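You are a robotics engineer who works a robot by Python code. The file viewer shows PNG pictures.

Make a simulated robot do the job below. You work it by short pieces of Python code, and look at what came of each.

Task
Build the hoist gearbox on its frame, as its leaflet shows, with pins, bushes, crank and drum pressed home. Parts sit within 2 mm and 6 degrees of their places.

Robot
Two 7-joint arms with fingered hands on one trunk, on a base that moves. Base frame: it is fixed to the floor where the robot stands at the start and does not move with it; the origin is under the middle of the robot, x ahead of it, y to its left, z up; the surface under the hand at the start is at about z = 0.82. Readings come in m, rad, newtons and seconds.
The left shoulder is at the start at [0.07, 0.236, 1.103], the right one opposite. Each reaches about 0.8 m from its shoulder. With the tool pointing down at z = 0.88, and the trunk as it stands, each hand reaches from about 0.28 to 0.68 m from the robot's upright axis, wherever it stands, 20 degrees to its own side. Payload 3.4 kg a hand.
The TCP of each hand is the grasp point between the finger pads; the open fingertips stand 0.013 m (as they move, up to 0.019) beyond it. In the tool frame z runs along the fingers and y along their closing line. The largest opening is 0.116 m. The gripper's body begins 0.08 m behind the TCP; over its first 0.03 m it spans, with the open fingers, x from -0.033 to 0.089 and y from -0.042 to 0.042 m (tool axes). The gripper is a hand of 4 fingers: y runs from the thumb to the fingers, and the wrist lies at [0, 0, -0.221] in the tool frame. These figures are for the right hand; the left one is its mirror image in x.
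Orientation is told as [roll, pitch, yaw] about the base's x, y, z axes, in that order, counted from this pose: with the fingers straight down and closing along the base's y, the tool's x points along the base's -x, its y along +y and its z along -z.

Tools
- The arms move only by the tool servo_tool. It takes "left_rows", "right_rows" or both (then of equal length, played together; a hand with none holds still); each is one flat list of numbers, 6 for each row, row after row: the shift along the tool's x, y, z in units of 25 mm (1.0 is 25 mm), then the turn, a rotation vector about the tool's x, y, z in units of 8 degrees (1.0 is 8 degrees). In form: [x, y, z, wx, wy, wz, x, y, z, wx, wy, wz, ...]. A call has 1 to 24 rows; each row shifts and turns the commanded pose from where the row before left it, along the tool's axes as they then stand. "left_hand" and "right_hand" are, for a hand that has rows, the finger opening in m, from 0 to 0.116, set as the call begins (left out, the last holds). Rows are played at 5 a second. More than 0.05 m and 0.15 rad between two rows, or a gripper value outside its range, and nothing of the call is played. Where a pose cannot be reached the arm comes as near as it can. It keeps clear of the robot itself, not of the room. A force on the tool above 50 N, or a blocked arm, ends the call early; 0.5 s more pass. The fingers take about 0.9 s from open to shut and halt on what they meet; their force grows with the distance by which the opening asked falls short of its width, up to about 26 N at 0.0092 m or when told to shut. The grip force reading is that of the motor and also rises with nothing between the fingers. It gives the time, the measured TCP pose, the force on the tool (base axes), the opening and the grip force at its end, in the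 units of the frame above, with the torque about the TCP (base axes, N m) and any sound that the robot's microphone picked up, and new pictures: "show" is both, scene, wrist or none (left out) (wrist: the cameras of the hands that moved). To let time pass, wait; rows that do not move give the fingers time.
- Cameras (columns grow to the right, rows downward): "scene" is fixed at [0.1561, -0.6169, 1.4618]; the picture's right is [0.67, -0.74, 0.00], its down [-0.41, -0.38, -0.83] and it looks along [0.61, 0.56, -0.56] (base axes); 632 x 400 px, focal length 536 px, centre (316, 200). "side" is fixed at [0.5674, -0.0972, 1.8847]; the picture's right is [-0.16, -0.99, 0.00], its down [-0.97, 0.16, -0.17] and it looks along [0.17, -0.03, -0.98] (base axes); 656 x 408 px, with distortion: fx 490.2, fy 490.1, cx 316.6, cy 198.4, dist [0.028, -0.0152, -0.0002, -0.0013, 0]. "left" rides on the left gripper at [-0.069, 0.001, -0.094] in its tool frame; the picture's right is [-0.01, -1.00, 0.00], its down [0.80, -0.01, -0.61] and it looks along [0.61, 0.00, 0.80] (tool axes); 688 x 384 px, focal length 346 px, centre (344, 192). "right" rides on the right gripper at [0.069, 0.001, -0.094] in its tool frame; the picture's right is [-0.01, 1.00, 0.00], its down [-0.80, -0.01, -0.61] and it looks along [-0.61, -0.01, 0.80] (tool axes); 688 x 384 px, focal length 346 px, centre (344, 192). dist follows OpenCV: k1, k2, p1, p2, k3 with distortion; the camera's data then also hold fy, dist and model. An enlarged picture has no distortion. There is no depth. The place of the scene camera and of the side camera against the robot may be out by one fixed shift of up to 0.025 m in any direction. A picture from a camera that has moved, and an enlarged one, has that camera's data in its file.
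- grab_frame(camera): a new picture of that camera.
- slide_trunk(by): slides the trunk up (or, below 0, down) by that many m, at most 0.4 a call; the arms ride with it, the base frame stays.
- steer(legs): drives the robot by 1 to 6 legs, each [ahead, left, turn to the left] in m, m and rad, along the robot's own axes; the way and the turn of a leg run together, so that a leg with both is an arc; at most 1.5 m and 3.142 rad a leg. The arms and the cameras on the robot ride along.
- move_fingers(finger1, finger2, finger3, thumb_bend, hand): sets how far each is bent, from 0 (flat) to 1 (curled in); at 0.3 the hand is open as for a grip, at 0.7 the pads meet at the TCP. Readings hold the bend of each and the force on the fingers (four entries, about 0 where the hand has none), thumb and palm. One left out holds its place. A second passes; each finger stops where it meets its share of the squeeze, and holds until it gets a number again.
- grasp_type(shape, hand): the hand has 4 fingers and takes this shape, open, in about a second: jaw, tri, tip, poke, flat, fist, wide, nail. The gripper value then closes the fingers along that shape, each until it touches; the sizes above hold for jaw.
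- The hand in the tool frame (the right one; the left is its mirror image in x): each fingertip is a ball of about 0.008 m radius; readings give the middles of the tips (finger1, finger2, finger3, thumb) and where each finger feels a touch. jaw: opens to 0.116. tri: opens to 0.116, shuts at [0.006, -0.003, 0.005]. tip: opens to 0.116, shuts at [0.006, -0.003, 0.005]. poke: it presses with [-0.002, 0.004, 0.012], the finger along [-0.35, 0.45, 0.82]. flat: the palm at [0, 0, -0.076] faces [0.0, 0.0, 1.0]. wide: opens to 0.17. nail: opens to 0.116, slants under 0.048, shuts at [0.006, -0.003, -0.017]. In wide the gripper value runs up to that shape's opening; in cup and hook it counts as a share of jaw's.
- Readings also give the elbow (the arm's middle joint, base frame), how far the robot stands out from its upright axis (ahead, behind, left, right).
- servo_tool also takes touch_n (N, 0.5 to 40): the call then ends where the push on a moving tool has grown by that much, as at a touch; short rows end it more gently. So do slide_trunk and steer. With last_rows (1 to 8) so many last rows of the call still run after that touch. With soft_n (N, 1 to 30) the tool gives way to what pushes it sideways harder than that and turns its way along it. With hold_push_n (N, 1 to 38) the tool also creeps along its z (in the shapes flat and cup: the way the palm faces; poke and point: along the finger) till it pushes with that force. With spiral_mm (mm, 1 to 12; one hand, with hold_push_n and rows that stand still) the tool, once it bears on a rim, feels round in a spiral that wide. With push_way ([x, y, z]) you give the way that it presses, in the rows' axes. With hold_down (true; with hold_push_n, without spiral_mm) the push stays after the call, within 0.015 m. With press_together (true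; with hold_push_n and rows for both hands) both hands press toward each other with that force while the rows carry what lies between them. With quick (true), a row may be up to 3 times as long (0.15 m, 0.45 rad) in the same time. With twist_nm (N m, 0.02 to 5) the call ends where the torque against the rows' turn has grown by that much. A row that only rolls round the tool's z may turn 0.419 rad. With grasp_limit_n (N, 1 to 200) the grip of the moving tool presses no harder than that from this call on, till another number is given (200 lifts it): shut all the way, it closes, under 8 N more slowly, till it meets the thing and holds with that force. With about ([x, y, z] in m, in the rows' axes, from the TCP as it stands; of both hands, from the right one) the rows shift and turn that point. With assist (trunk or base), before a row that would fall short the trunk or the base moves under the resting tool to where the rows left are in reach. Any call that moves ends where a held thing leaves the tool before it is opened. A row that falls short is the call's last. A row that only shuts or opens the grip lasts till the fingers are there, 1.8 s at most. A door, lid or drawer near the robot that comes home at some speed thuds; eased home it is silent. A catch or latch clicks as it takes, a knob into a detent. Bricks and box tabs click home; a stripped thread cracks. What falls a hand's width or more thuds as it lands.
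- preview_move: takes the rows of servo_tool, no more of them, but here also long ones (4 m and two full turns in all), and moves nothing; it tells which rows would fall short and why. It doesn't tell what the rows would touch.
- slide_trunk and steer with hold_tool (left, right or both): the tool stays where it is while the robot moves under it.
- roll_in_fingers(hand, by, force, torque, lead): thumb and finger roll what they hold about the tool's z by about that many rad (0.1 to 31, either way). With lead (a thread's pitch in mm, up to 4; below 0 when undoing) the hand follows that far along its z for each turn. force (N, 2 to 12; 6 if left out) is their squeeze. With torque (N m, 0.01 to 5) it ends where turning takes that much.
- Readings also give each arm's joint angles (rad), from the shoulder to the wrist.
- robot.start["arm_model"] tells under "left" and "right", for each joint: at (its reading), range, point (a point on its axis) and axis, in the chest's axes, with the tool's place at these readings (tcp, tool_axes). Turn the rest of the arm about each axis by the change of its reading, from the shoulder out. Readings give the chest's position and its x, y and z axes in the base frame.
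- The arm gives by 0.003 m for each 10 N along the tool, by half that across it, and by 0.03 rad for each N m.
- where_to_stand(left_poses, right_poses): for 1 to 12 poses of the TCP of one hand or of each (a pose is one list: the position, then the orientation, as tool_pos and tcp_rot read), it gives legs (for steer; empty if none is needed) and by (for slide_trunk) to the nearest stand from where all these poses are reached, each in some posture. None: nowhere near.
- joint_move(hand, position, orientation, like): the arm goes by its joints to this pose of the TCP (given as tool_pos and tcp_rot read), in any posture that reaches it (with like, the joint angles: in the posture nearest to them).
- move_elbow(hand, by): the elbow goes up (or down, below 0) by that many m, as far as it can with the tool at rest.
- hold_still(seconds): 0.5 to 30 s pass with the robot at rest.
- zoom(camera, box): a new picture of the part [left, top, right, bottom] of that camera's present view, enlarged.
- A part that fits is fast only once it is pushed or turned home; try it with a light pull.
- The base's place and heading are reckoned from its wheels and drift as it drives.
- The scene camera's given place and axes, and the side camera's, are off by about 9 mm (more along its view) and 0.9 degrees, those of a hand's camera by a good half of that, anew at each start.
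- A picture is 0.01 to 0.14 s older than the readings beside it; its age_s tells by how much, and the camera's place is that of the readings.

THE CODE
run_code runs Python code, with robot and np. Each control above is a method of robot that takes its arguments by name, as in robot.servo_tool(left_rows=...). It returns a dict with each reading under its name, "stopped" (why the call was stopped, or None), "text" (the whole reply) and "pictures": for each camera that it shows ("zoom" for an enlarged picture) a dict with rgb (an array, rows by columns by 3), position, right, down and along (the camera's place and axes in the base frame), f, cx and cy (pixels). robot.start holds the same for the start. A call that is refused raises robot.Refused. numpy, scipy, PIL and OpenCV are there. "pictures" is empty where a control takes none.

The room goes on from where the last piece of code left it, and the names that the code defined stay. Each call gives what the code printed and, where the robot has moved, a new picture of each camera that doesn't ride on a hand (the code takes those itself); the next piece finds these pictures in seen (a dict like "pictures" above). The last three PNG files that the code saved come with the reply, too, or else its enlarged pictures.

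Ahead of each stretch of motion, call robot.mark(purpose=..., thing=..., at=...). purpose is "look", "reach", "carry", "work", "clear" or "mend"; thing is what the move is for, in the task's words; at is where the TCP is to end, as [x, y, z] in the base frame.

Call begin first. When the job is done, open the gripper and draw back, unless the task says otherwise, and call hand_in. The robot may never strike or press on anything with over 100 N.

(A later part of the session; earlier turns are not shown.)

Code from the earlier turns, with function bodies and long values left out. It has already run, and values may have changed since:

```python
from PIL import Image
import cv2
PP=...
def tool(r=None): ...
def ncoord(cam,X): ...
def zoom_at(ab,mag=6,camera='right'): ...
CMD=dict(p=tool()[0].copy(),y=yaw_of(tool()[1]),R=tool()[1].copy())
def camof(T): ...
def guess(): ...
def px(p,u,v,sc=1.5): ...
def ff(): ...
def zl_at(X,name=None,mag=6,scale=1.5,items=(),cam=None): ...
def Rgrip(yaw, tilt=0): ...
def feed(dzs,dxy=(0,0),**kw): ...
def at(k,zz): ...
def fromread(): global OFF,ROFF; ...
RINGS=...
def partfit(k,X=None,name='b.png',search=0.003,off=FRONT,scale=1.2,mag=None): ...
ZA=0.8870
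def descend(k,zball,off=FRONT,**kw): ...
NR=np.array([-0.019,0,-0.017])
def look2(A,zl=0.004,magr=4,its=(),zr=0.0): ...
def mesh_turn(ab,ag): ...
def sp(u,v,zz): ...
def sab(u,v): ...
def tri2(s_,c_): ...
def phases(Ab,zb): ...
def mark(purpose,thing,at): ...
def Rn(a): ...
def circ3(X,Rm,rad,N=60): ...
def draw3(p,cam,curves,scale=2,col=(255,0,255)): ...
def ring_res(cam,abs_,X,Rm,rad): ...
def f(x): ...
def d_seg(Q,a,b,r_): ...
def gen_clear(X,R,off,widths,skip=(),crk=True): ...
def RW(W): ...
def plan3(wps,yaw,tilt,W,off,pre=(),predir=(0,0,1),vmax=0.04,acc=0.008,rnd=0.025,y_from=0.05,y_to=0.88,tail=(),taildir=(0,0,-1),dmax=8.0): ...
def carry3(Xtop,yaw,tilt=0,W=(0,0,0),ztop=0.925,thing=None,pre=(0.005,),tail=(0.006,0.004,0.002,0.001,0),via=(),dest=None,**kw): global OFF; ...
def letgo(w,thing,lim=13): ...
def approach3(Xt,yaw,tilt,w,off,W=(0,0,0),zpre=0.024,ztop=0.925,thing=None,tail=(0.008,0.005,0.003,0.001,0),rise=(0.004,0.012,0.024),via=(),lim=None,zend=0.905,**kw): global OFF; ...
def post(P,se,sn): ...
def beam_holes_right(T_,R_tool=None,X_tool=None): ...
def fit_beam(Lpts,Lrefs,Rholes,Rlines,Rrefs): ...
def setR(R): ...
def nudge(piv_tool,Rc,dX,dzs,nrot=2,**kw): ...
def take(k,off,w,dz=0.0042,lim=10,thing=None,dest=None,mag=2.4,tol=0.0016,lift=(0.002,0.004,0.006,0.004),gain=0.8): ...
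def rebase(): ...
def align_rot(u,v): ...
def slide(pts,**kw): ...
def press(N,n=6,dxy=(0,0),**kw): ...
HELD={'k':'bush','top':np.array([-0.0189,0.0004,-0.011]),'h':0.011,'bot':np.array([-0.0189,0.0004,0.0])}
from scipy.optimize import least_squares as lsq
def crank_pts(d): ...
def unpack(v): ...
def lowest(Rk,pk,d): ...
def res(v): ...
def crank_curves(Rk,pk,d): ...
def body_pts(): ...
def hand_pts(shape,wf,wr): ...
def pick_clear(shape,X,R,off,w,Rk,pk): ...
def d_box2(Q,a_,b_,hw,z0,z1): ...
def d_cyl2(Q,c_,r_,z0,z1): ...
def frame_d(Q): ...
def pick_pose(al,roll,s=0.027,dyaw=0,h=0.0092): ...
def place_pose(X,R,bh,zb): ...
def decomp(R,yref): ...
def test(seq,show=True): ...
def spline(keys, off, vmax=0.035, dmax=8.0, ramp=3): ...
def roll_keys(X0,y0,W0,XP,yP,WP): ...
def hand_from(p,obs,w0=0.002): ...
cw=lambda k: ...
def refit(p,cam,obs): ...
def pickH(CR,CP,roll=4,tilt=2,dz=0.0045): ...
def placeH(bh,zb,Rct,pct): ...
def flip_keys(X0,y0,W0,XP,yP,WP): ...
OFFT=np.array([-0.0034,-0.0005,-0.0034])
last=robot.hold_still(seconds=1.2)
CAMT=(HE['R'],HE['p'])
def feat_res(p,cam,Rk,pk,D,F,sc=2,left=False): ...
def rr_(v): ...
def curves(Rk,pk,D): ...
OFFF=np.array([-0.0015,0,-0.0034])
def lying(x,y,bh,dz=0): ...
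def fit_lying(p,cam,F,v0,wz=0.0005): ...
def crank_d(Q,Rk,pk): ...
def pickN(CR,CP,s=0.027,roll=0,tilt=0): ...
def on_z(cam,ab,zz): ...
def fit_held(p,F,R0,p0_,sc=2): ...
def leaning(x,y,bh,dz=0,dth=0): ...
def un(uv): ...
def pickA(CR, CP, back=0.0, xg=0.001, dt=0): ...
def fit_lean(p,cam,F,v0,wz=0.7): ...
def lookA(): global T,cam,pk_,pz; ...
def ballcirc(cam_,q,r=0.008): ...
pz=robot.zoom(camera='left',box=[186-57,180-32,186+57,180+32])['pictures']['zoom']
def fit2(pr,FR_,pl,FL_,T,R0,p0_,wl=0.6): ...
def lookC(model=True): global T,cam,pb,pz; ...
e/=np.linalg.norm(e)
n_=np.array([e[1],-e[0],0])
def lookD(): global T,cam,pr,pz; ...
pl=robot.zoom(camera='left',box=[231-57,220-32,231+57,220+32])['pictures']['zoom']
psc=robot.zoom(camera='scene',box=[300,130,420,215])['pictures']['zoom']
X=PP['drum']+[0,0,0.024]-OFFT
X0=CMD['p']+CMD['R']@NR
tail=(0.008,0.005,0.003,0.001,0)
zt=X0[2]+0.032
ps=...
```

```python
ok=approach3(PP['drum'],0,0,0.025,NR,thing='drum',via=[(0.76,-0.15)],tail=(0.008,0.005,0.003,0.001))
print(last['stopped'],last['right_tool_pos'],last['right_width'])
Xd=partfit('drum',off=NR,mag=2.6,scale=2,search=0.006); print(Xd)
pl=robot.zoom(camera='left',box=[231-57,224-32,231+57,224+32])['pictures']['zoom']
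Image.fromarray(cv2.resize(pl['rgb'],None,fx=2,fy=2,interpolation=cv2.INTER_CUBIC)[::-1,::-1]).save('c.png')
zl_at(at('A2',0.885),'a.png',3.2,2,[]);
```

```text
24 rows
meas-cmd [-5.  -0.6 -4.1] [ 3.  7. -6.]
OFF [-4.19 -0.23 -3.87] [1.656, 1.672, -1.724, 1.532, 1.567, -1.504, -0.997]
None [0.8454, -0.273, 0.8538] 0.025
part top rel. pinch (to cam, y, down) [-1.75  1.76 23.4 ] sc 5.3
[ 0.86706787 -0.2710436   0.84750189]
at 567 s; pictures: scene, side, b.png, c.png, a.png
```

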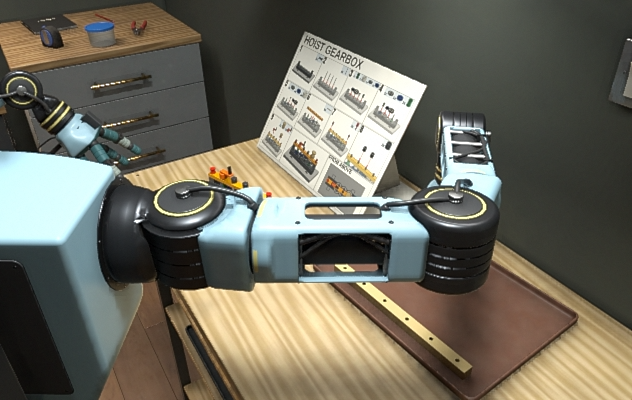

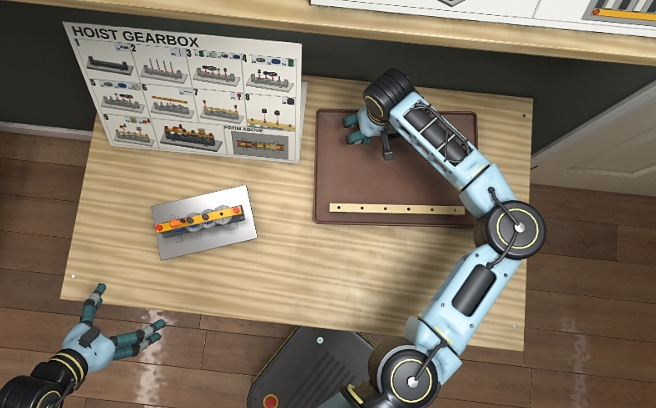

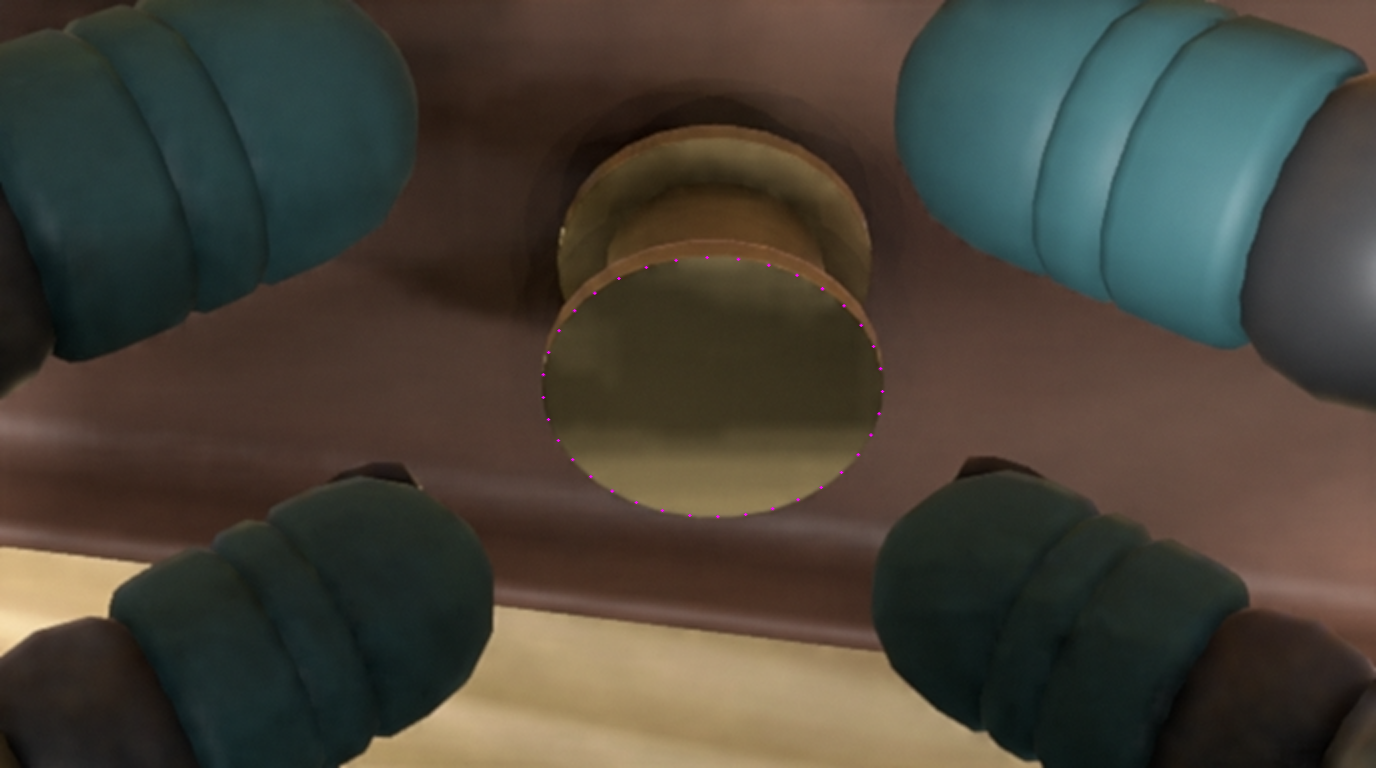

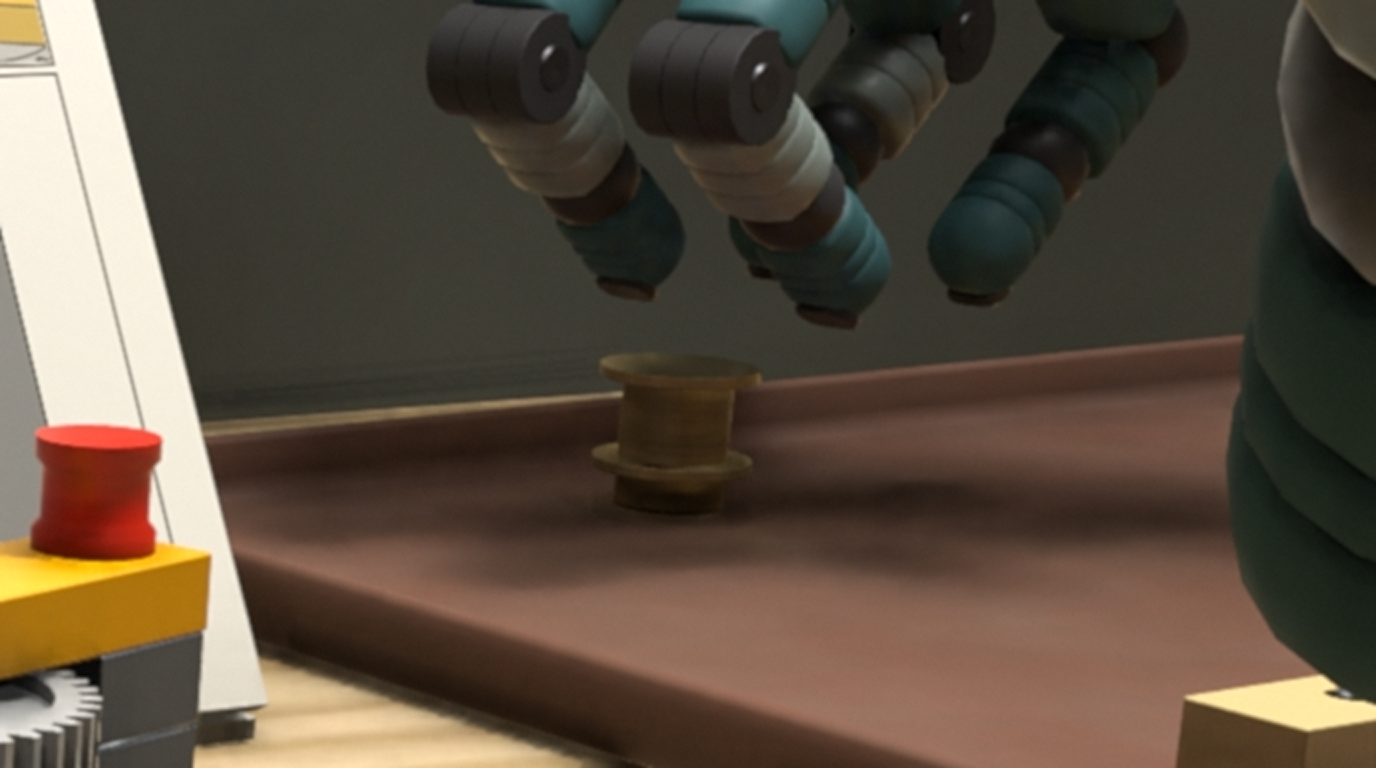

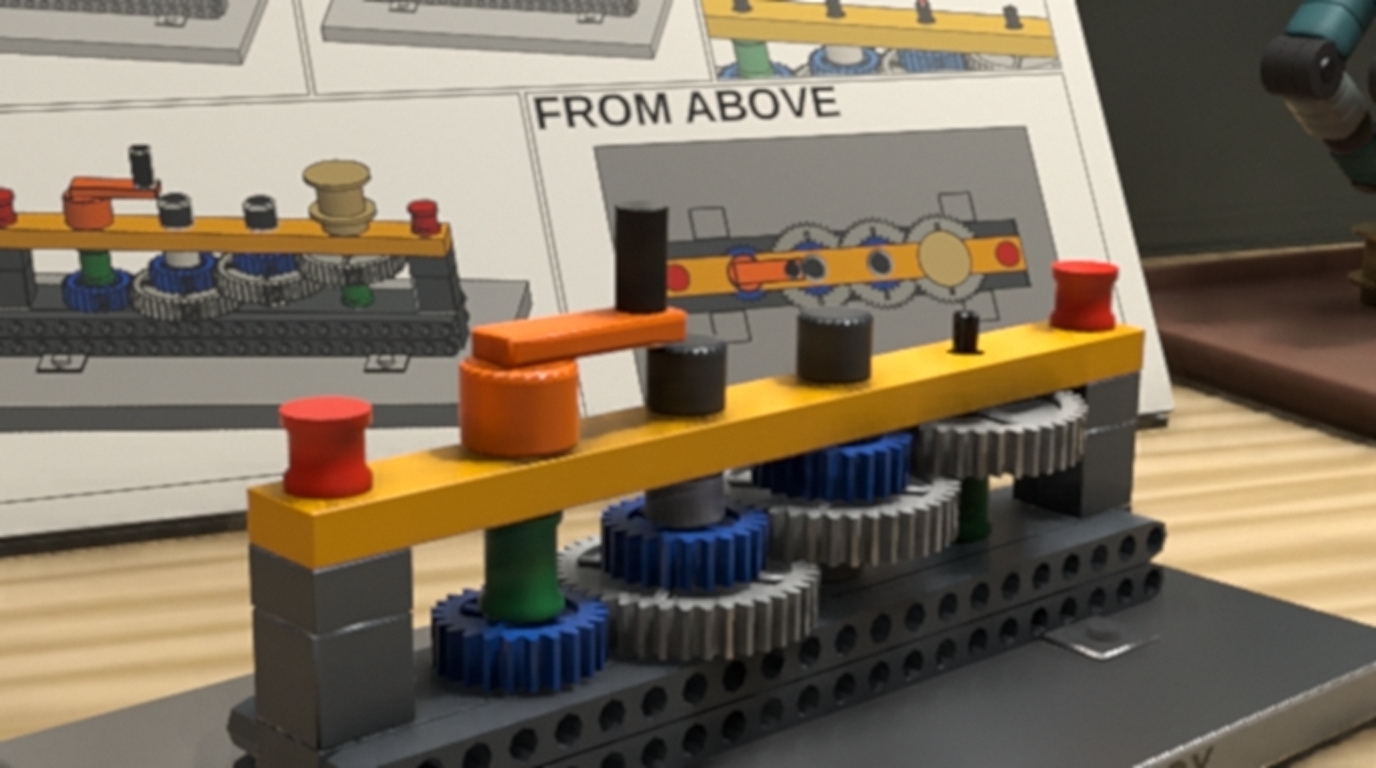

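```python
PP['drum']=Xd
descend('drum',Xd[2]+0.0045,NR); print(last['stopped'])
fromread()
X2=partfit('drum',off=NR,mag=2.6,scale=2); print(X2)
pl=robot.zoom(camera='left',box=[231-57,222-32,231+57,222+32])['pictures']['zoom']
Image.fromarray(cv2.resize(pl['rgb'],None,fx=2,fy=2,interpolation=cv2.INTER_CUBIC)[::-1,::-1]).save('c.png')
```

```text
move [  1.75   1.76 -18.9 ]
clock: 568.8 ; tool_pos: [0.8474, -0.2723, 0.8349] ; tcp_rot: [0.003, 0.007, -0.006] ; force: [-0.2, -0.5, -0.6] ; moment: [0.02, -0.01, 0.0] ; width: 0.025 ; grasp_force: 0.1 ; finger forces: [0.0, 0.0, 0.0, 0.0, 0.1, 0.1] ; fingertips: [[0.0189, 0.0202, -0.0173], [-0.0194, 0.0204, -0.0175], [-0.0185, -0.0198, -0.0167], [0.0182, -0.0206, -0.0173]] ; joint angles: [1.623, 1.655, -1.752, 1.515, 1.578, -1.445, -0.997] ; right joints allow a turn about the tool's z of: [4.014, -1.92]
meas-cmd [-4.7 -1.7 -4.1] [ 3.  7. -6.]
None
part top rel. pinch (to cam, y, down) [ 0.23 -0.42  4.34] sc 5.4
[ 0.86673877 -0.27207466  0.84750189]
at 569 s; pictures: scene, side, b.png, c.png
```

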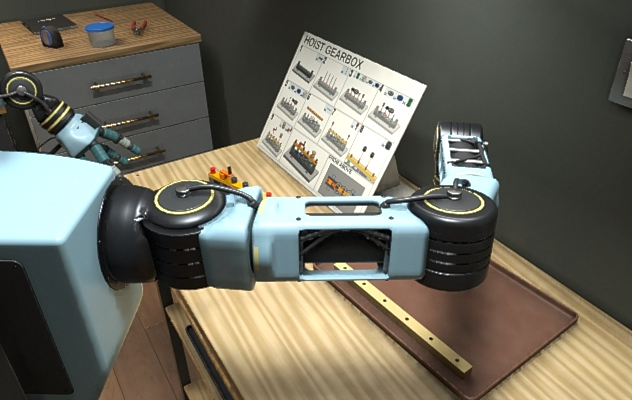

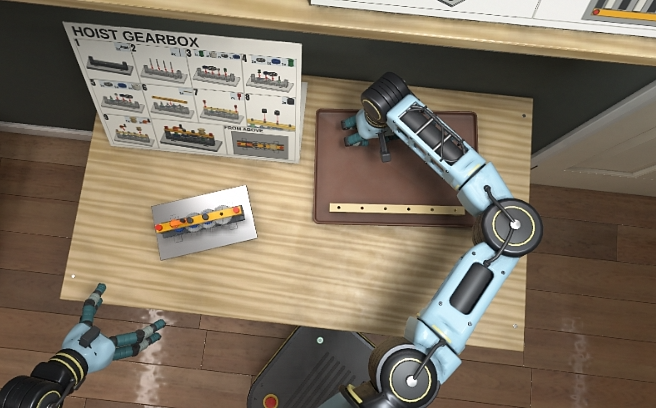

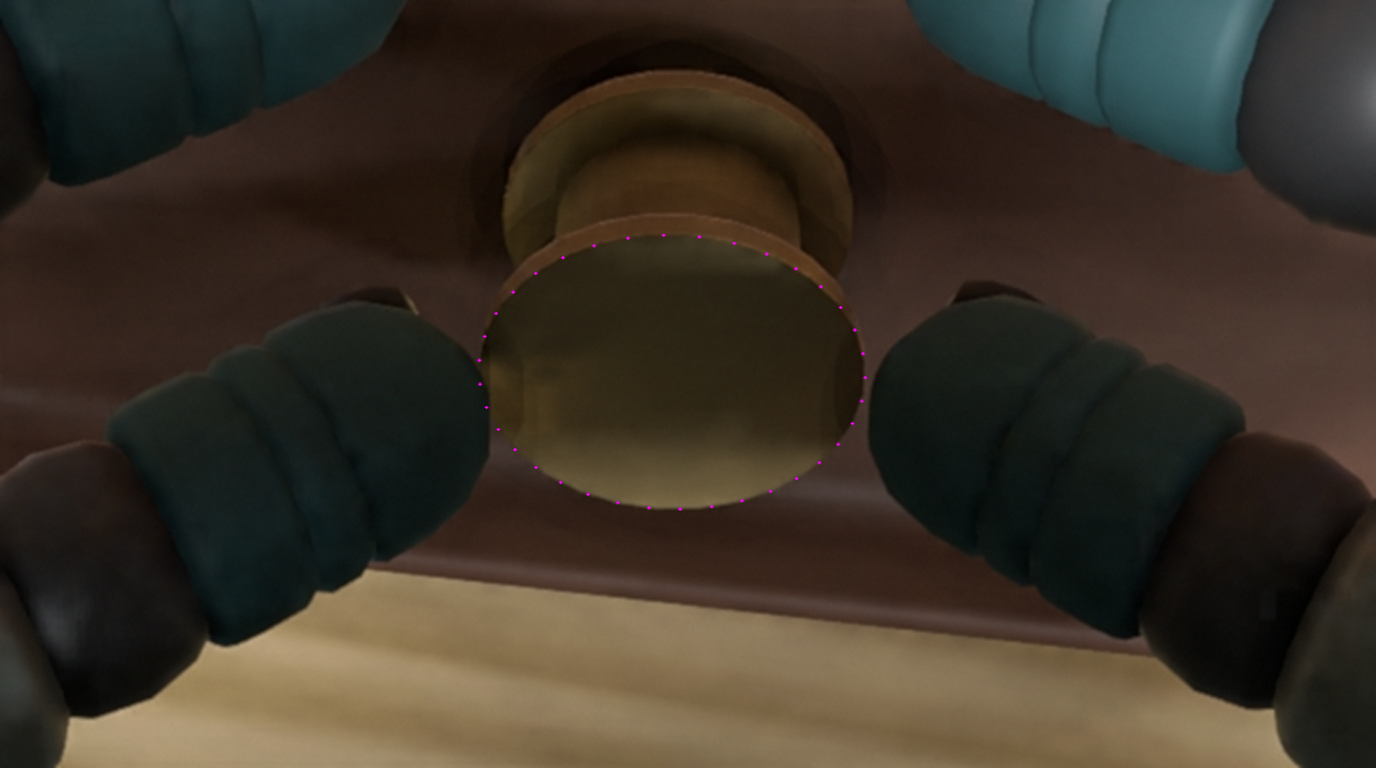

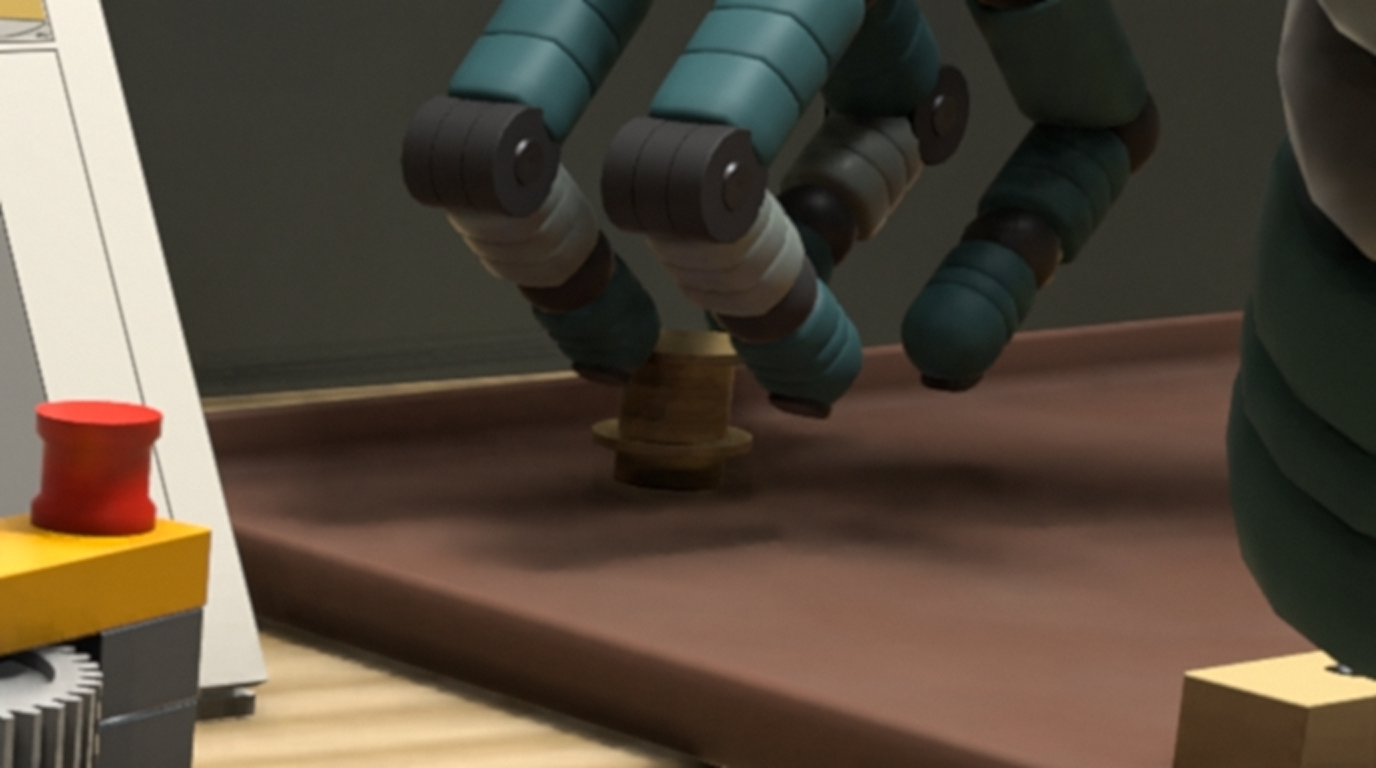

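```python
T_=guess(); v=(X2-(T_[0]+T_[1]@NR))[:2]
feed([-0.0005,0,0,0,0],dxy=0.8*v,hand=0.0,grasp_limit_n=6)
if min(ff()[1:3])>2:
    mark('carry','drum',at('A4',0.9065)-Rgrip(38,0)@np.array([-0.019,0,-0.011]))
    feed([-0.002,-0.004,-0.006,-0.004]); print(last['stopped'])
T=tool(); cam=camof(T)
pd=zoom_at((-0.03,0.14),2.6)
Image.fromarray(cv2.resize(pd['rgb'],None,fx=2,fy=2,interpolation=cv2.INTER_CUBIC)).save('b.png')
pl=robot.zoom(camera='left',box=[231-57,228-32,231+57,228+32])['pictures']['zoom']
Image.fromarray(cv2.resize(pl['rgb'],None,fx=2,fy=2,interpolation=cv2.INTER_CUBIC)[::-1,::-1]).save('c.png')
```

```text
clock: 572.0 ; tool_pos: [0.8468, -0.2722, 0.8373] ; tcp_rot: [0.003, 0.002, -0.006] ; force: [-0.1, 0.1, 3.6] ; mean force: [-0.46, -0.35, 3.31] ; moment: [-0.01, -0.04, 0.0] ; width: 0.0034 ; grasp_force: 5.8 ; finger forces: [0.1, 5.2, 5.6, 0.0, 0.1, 0.0] ; fingertips: [[0.0188, 0.006, -0.0179], [-0.0196, 0.0164, -0.0188], [-0.0187, -0.0159, -0.018], [0.0192, -0.0054, -0.0177]] ; touch: [-, [-0.0183, 0.0133, -0.0109], [-0.0188, -0.0128, -0.0104], -] ; joint angles: [1.625, 1.656, -1.751, 1.517, 1.576, -1.445, -0.997] ; right joints allow a turn about the tool's z of: [4.014, -1.92]
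meas-cmd [-5.2 -1.2 -2.2] [ 3.  2. -6.]
clock: 573.2 ; tool_pos: [0.8474, -0.2707, 0.8512] ; tcp_rot: [0.003, 0.003, -0.006] ; force: [-0.5, 0.5, 0.4] ; moment: [0.02, 0.0, 0.02] ; width: 0.0033 ; grasp_force: 6.0 ; finger forces: [0.0, 3.9, 3.9, 0.0, 0.1, 0.0] ; fingertips: [[0.0188, 0.006, -0.0179], [-0.0195, 0.0158, -0.0183], [-0.0187, -0.0159, -0.018], [0.0192, -0.0054, -0.0177]] ; touch: [-, [-0.0188, 0.0125, -0.0099], [-0.0192, -0.0135, -0.0099], -] ; joint angles: [1.639, 1.663, -1.717, 1.525, 1.571, -1.494, -0.995] ; right joints allow a turn about the tool's z of: [4.014, -1.92]
meas-cmd [-4.6  0.3 -4.3] [ 3.  3. -6.]
None
at 573 s; pictures: scene, side, b.png, c.png
```

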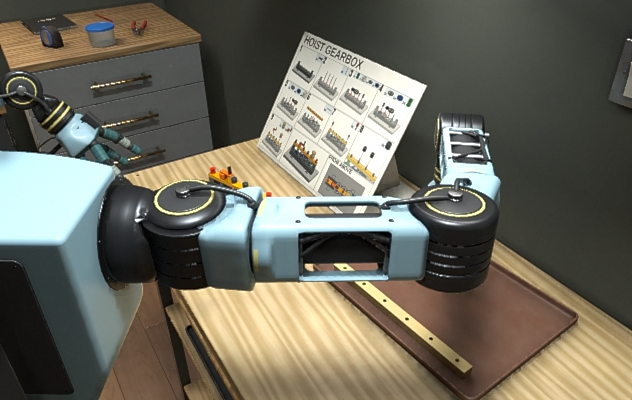

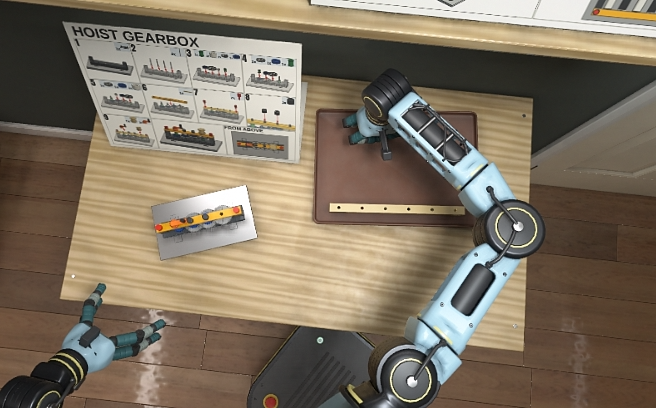

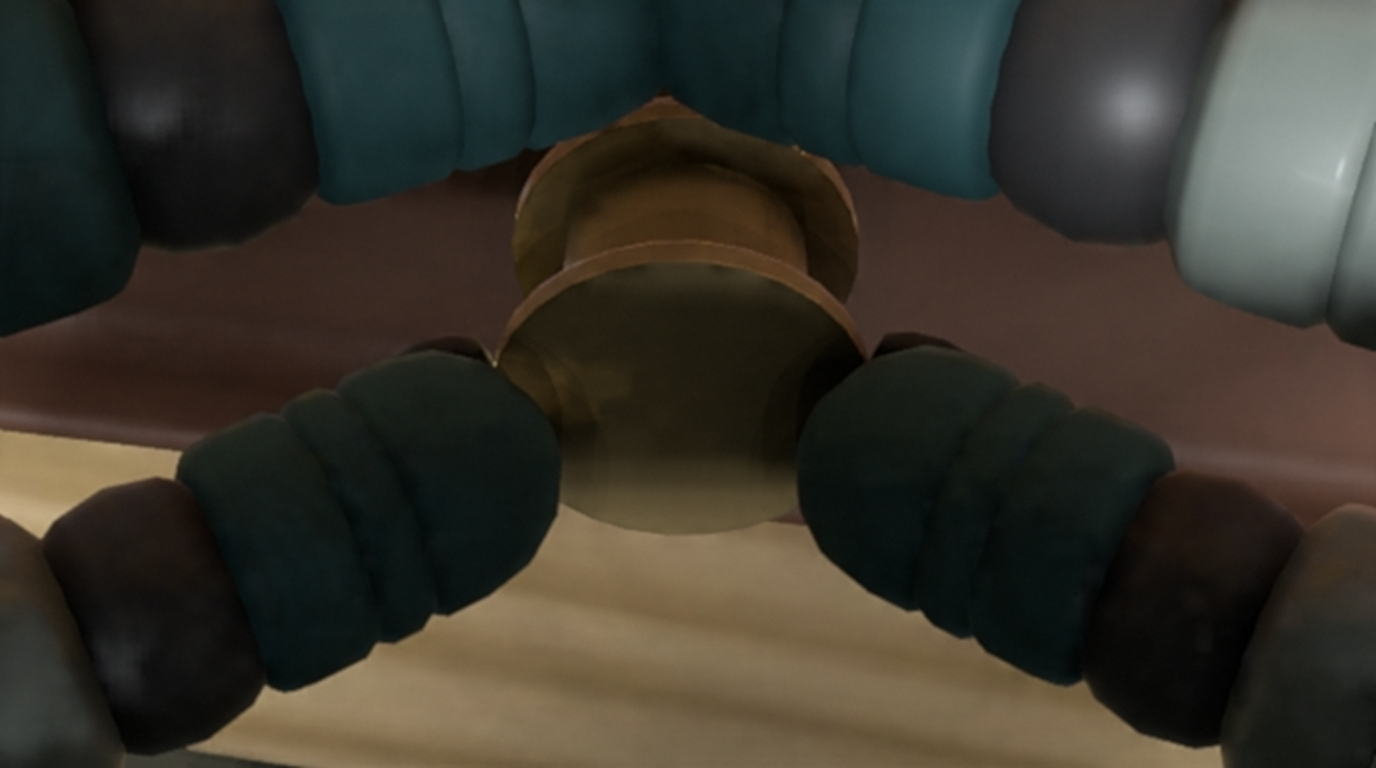

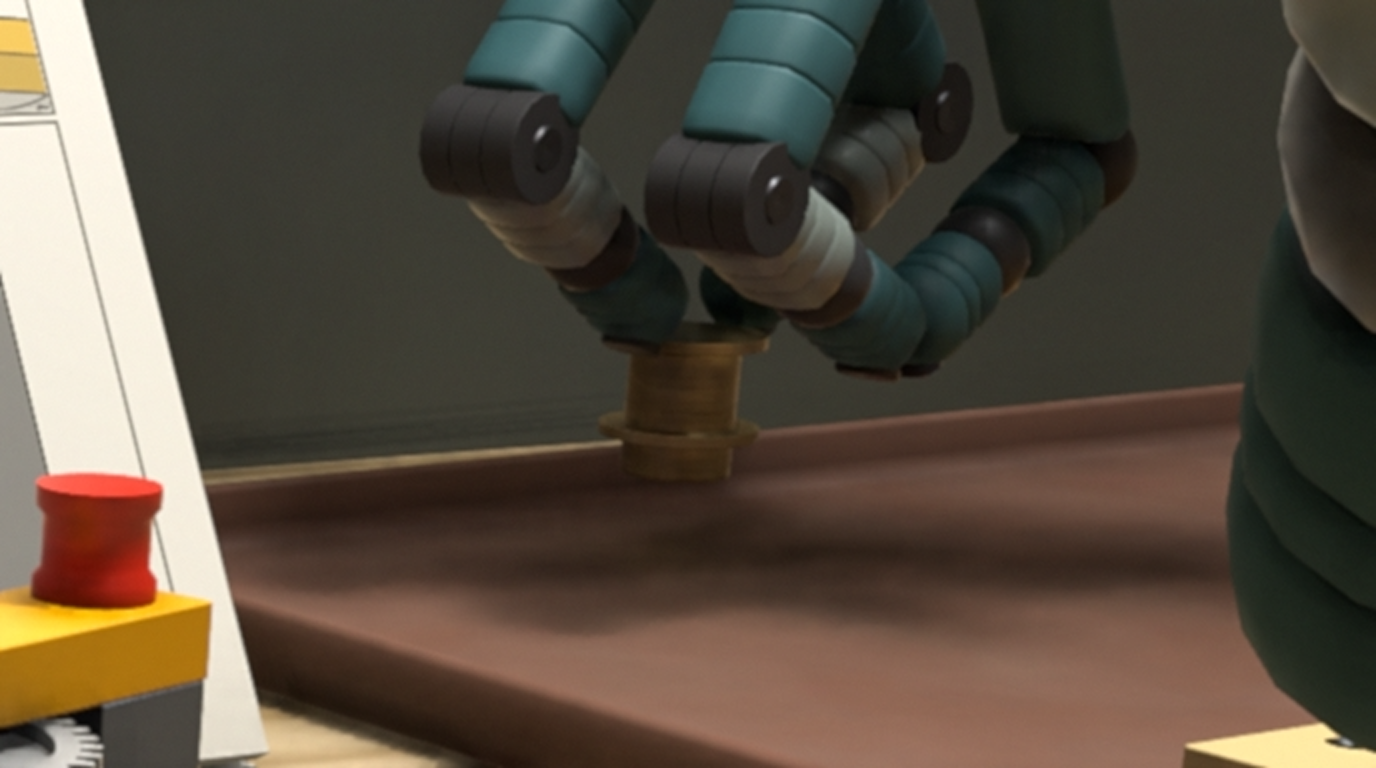

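```python
def drum_c(top,ax,zl=0.016):
    a=np.cross(ax,[0,1,0]); a/=np.linalg.norm(a); R=np.column_stack([a,np.cross(ax,a),ax])
    return [circ3(top,R,0.013,360),circ3(top+ax*0.002,R,0.013,360),circ3(top+ax*zl,R,0.013,360),circ3(top+ax*0.0245,R,0.0087,360)]
obs=[(0,(680,262)),(0,(680,534)),(0,(580,515)),(0,(785,513)),(0,(560,296)),(0,(800,293)),(1,(680,240)),(2,(513,245)),(2,(859,240)),(2,(670,118)),(2,(560,160)),(2,(810,160))]
def rr_(v):
    top=v[:3]*1e-3; ax=np.array([v[3]*0.01,v[4]*0.01,1]); ax/=np.linalg.norm(ax); C=drum_c(top,ax,v[5]*1e-3)
    return np.r_[[np.linalg.norm(ncoord(CAMT,C[k])-px(pd,*uv,2),axis=1).min()*0.125/0.00015 for k,uv in obs],(v[2]+10.7)/0.4,(v[5]-16)/0.5,v[3]/3,v[4]/3]
s=lsq(rr_,[-19,0.1,-10.7,0.1,0.1,16]); print(s.x.round(2),s.fun.round(1)); v=s.x; dtop=v[:3]*1e-3; dax=np.array([v[3]*0.01,v[4]*0.01,1]); dax/=np.linalg.norm(dax)
Image.fromarray(draw3(pd,CAMT,[c[::5] for c in drum_c(dtop,dax,v[5]*1e-3)],2)).save('b.png')
HELD.update(k='drum',top=dtop,h=0.0245,bot=dtop+dax*0.0245); print(HELD,T[1]@dax)
Xtop=at('A4',ZA+0.005+0.0245); X=Xtop-OFFF; X0=CMD['p']+CMD['R']@dtop; tail=(0.006,0.004,0.002,0.001); zt=max(0.925,X[2]+sum(tail)+0.012)
ps=plan3([[X0[0],X0[1],zt],[0.76,-0.15,zt],[X[0],X[1],zt],X+[0,0,sum(tail)]],38,0,(0,0,0),dtop,pre=(0.005,),tail=tail)
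print(len(ps),zt); test([(q,R) for q,R,_,_ in ps][1::2]+[(ps[-1][0]-[0,0,0.012],ps[-1][1])],show=False)
```

```text
[-19.67   0.26 -10.73  -1.53  -1.37  15.9 ] [ 0.1  0.5  1.1  0.7  0.9  0.6  1.1  0.3  1.   0.3  0.3  0.2 -0.1 -0.2 -0.5 -0.5]
{'k': 'drum', 'top': array([-0.01966847,  0.00026176, -0.01073258]), 'h': 0.0245, 'bot': array([-0.02004247, -0.00007444,  0.01376226])} [ 0.0122012  -0.01079662 -0.99986727]
20 0.9449
every row is in reach
at 573 s; pictures: scene, side, b.png
```

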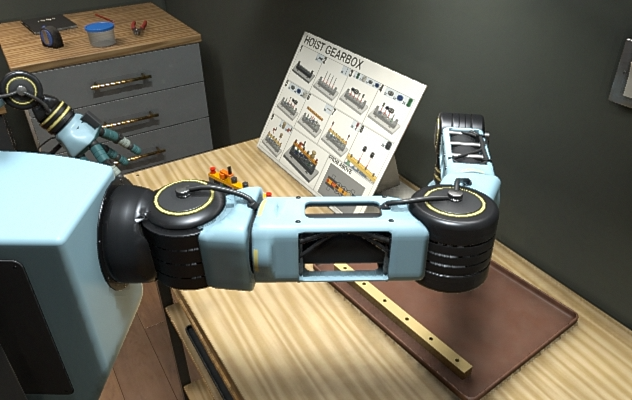

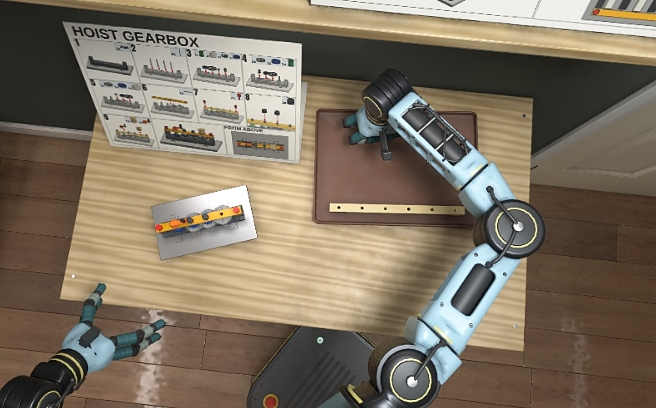

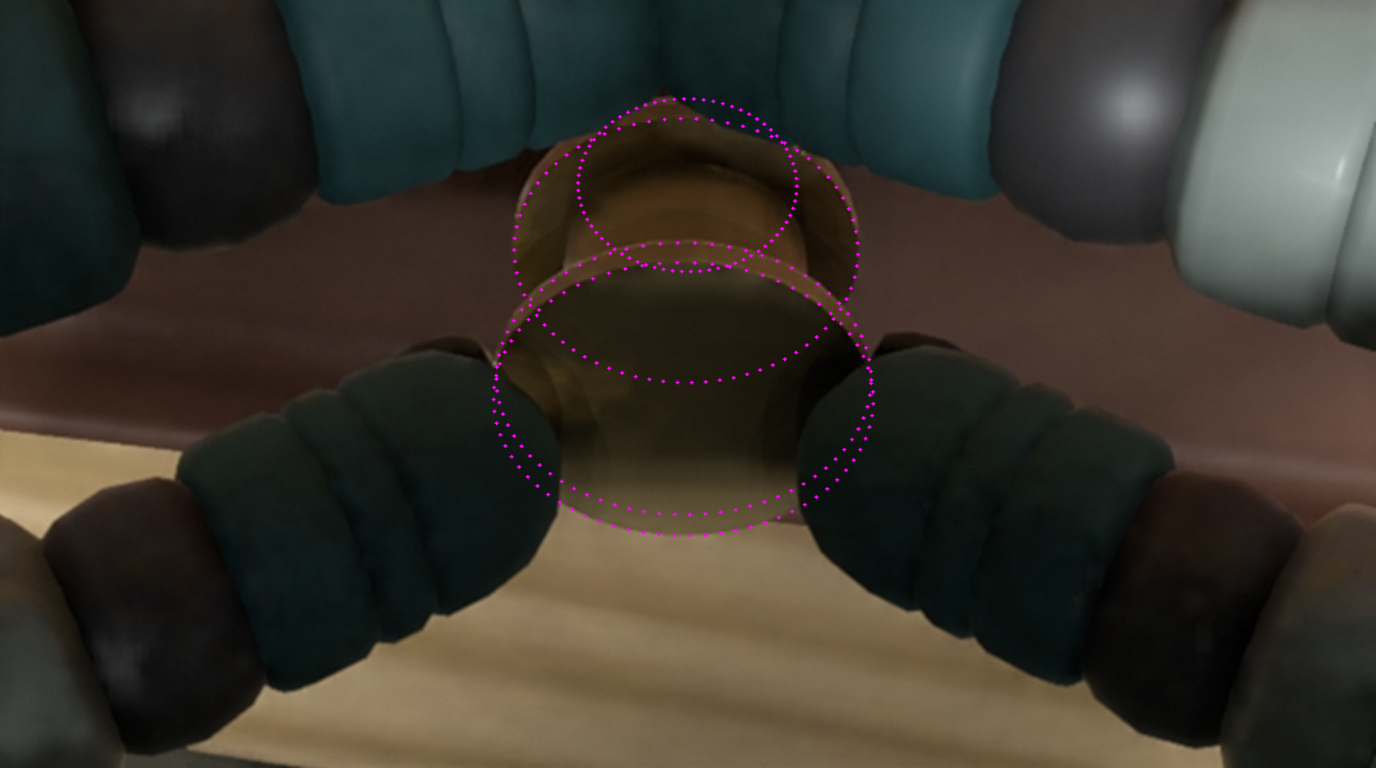

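```python
carry3(Xtop,38,thing='drum',via=[(0.76,-0.15)],tail=(0.006,0.004,0.002,0.001),dest=at('A4',0.9065)-Rgrip(38,0)@dtop)
print(last['stopped'])
def frame_curves():
    cv=[circ3(at('A4',ZA),np.eye(3),0.0022,40)]+[np.array([at('A4',0.8808)+s*0.008*n_+t*e for t in np.linspace(-0.04,0.10,90)]) for s in (1,-1)]
    return cv+[circ3(at(k,0.8925),np.eye(3),0.006,50) for k in ('A3','A2','P2')]
def lookE():
    global T,cam,pd,pz
    T=guess(); cam=camof(T)
    pz=zl_at(at('A4',0.895),'a.png',6,2,[]); look2.l=pz
    pd=zoom_at((-0.03,0.10),2.2)
    im=draw3(pd,cam,frame_curves(),2); Image.fromarray(im).save('b.png')
    print('drum bottom',(T[0]+T[1]@HELD['bot']).round(4),'axle',PP['A4'])
lookE()
```

```text
20 rows
clock: 577.8 ; tool_pos: [0.7081, 0.0605, 0.9056] ; tcp_rot: [0.001, -0.001, 0.659] ; force: [0.5, 0.3, 0.4] ; moment: [0.01, 0.0, 0.03] ; width: 0.0001 ; grasp_force: 6.1 ; finger forces: [0.1, 0.0, 0.0, 0.0, 0.0, 0.1] ; fingertips: [[0.0192, 0.0065, -0.0162], [-0.0192, 0.0062, -0.0177], [-0.0183, -0.0063, -0.0174], [0.0188, -0.0042, -0.0168]] ; joint angles: [1.658, 0.951, -1.599, 1.782, 1.627, -1.602, -0.691] ; right joints allow a turn about the tool's z of: [3.665, -2.269]
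meas-cmd [-2.6 -0.4 -3.6] [ 1. -0. -4.]
OFF [-1.96  0.07 -3.51]
None
drum bottom [0.7246 0.0732 0.8919] axle [0.72453473 0.07321727 0.887     ]
at 578 s; pictures: scene, side, a.png, b.png
```

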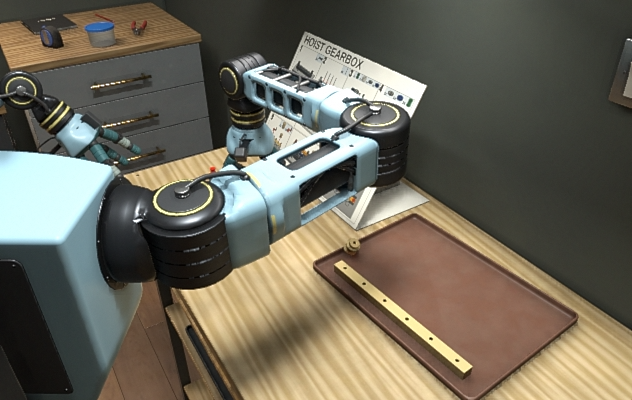

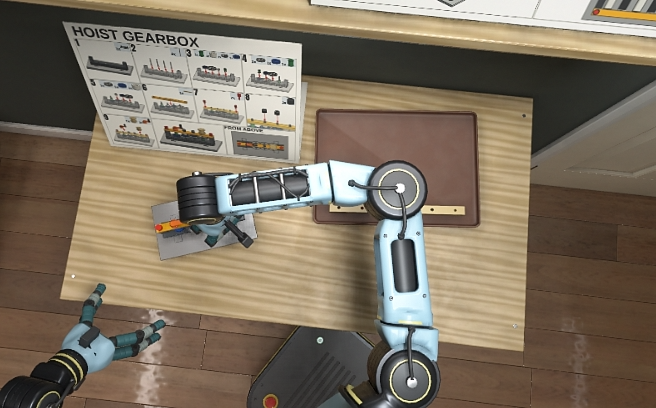

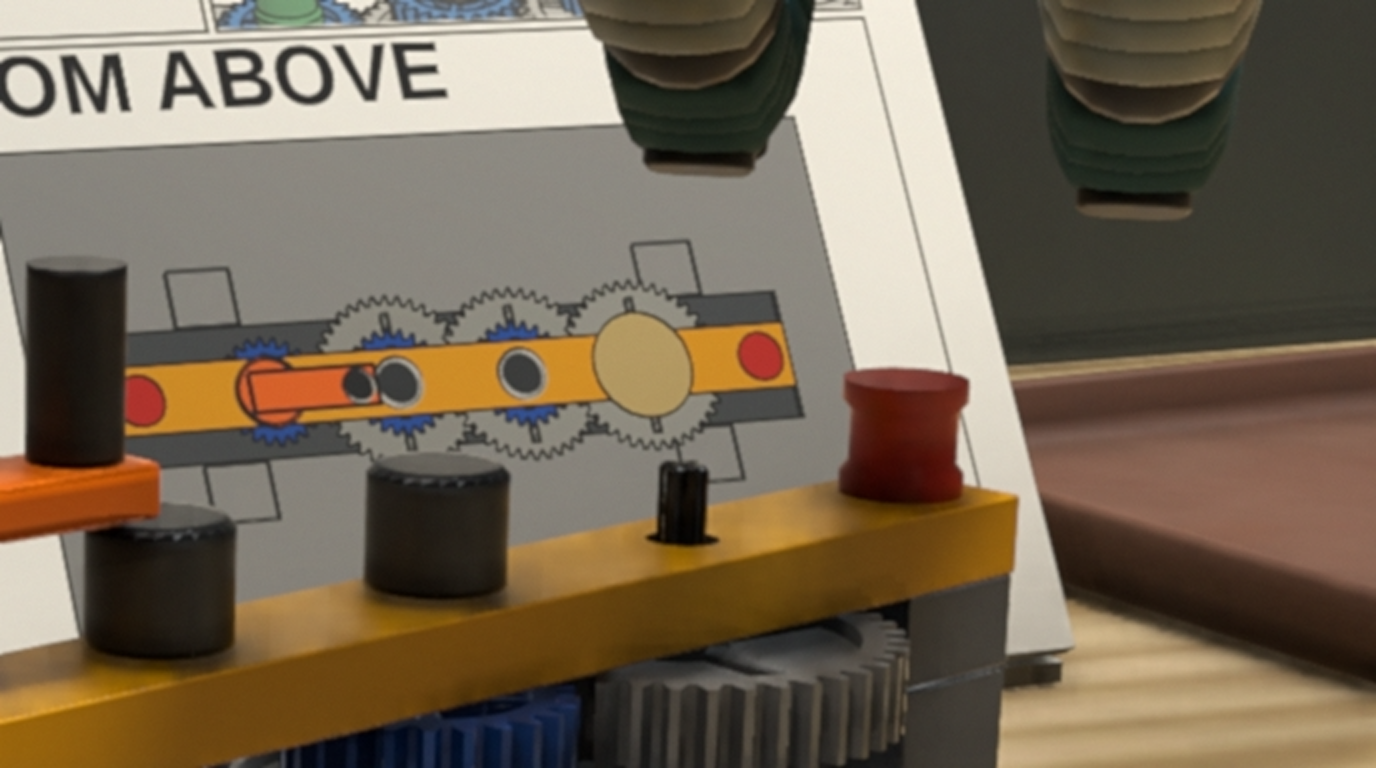

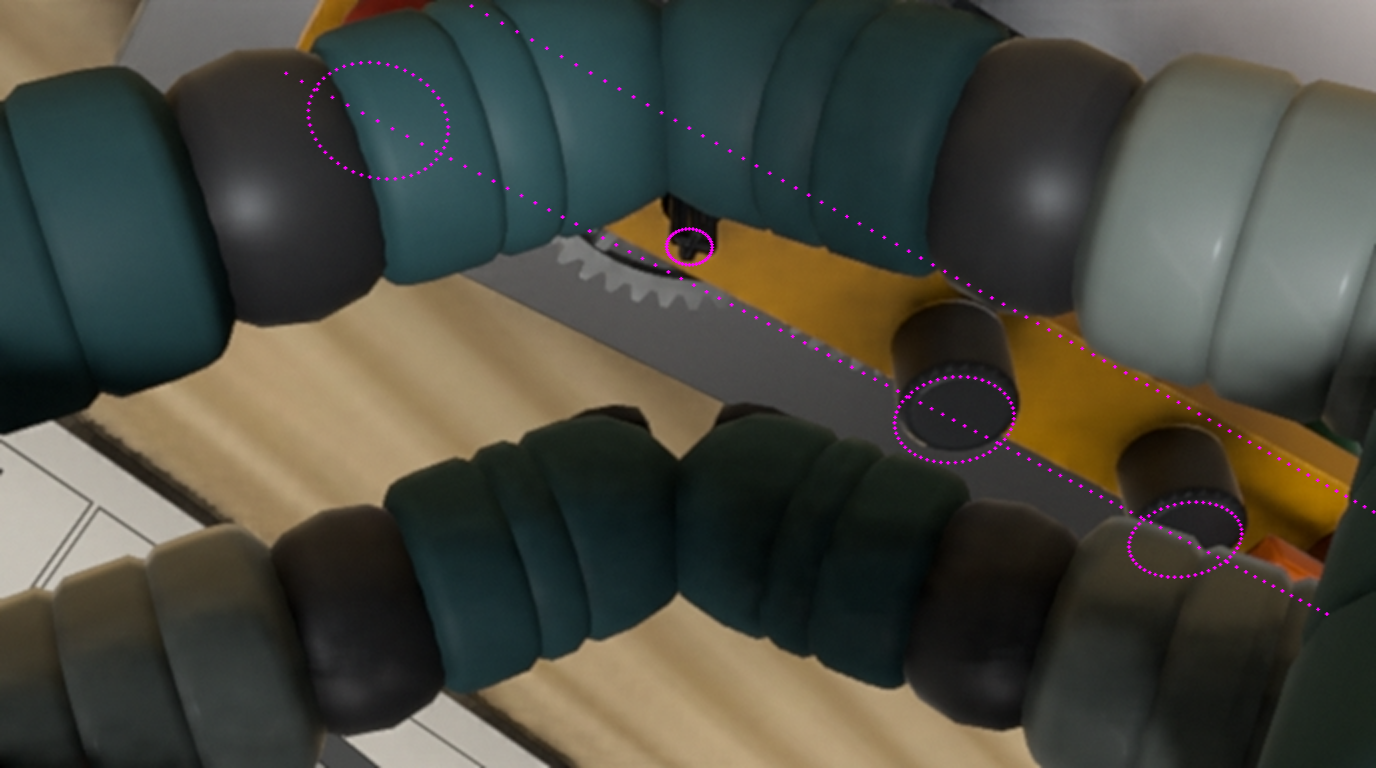

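```python
MEND=True
print([l for l in last['text'].split('\n') if 'heard' in l or 'stop' in l])
psc=robot.zoom(camera='scene',box=[352-53,247-33,352+53,247+33])['pictures']['zoom']
Image.fromarray(cv2.resize(psc['rgb'],None,fx=2,fy=2,interpolation=cv2.INTER_CUBIC)).save('a.png')
pl=robot.zoom(camera='left',box=[215-57,205-32,215+57,205+32])['pictures']['zoom']
Image.fromarray(cv2.resize(pl['rgb'],None,fx=2,fy=2,interpolation=cv2.INTER_CUBIC)[::-1,::-1]).save('b.png')
pss=robot.zoom(camera='side',box=[290,150,400,218])['pictures']['zoom']
Image.fromarray(cv2.resize(pss['rgb'],None,fx=2,fy=2,interpolation=cv2.INTER_CUBIC)).save('c.png')
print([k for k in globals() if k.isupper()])
```

```text
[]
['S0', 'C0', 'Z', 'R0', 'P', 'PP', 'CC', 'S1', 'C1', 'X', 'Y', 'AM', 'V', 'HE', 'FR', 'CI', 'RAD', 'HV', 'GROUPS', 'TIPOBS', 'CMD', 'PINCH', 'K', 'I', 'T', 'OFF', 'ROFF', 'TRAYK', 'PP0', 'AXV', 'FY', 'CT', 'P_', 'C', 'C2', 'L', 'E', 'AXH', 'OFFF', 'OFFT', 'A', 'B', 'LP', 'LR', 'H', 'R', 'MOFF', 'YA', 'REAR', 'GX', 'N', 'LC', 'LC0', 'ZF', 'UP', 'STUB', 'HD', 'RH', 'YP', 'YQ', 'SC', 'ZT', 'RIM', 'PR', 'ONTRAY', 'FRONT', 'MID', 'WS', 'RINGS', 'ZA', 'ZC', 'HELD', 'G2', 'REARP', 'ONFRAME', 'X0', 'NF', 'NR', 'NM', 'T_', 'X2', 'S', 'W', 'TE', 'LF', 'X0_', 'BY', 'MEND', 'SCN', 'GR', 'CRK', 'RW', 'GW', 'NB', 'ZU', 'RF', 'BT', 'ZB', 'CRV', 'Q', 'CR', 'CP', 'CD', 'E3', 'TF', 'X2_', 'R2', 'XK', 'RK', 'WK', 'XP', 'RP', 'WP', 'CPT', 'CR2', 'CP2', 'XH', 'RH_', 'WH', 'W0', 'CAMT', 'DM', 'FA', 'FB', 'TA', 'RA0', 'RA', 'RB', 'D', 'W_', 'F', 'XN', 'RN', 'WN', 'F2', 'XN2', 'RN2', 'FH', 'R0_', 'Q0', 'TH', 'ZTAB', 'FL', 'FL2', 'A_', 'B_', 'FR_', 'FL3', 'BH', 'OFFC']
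at 578 s; pictures: a.png, b.png, c.png
```

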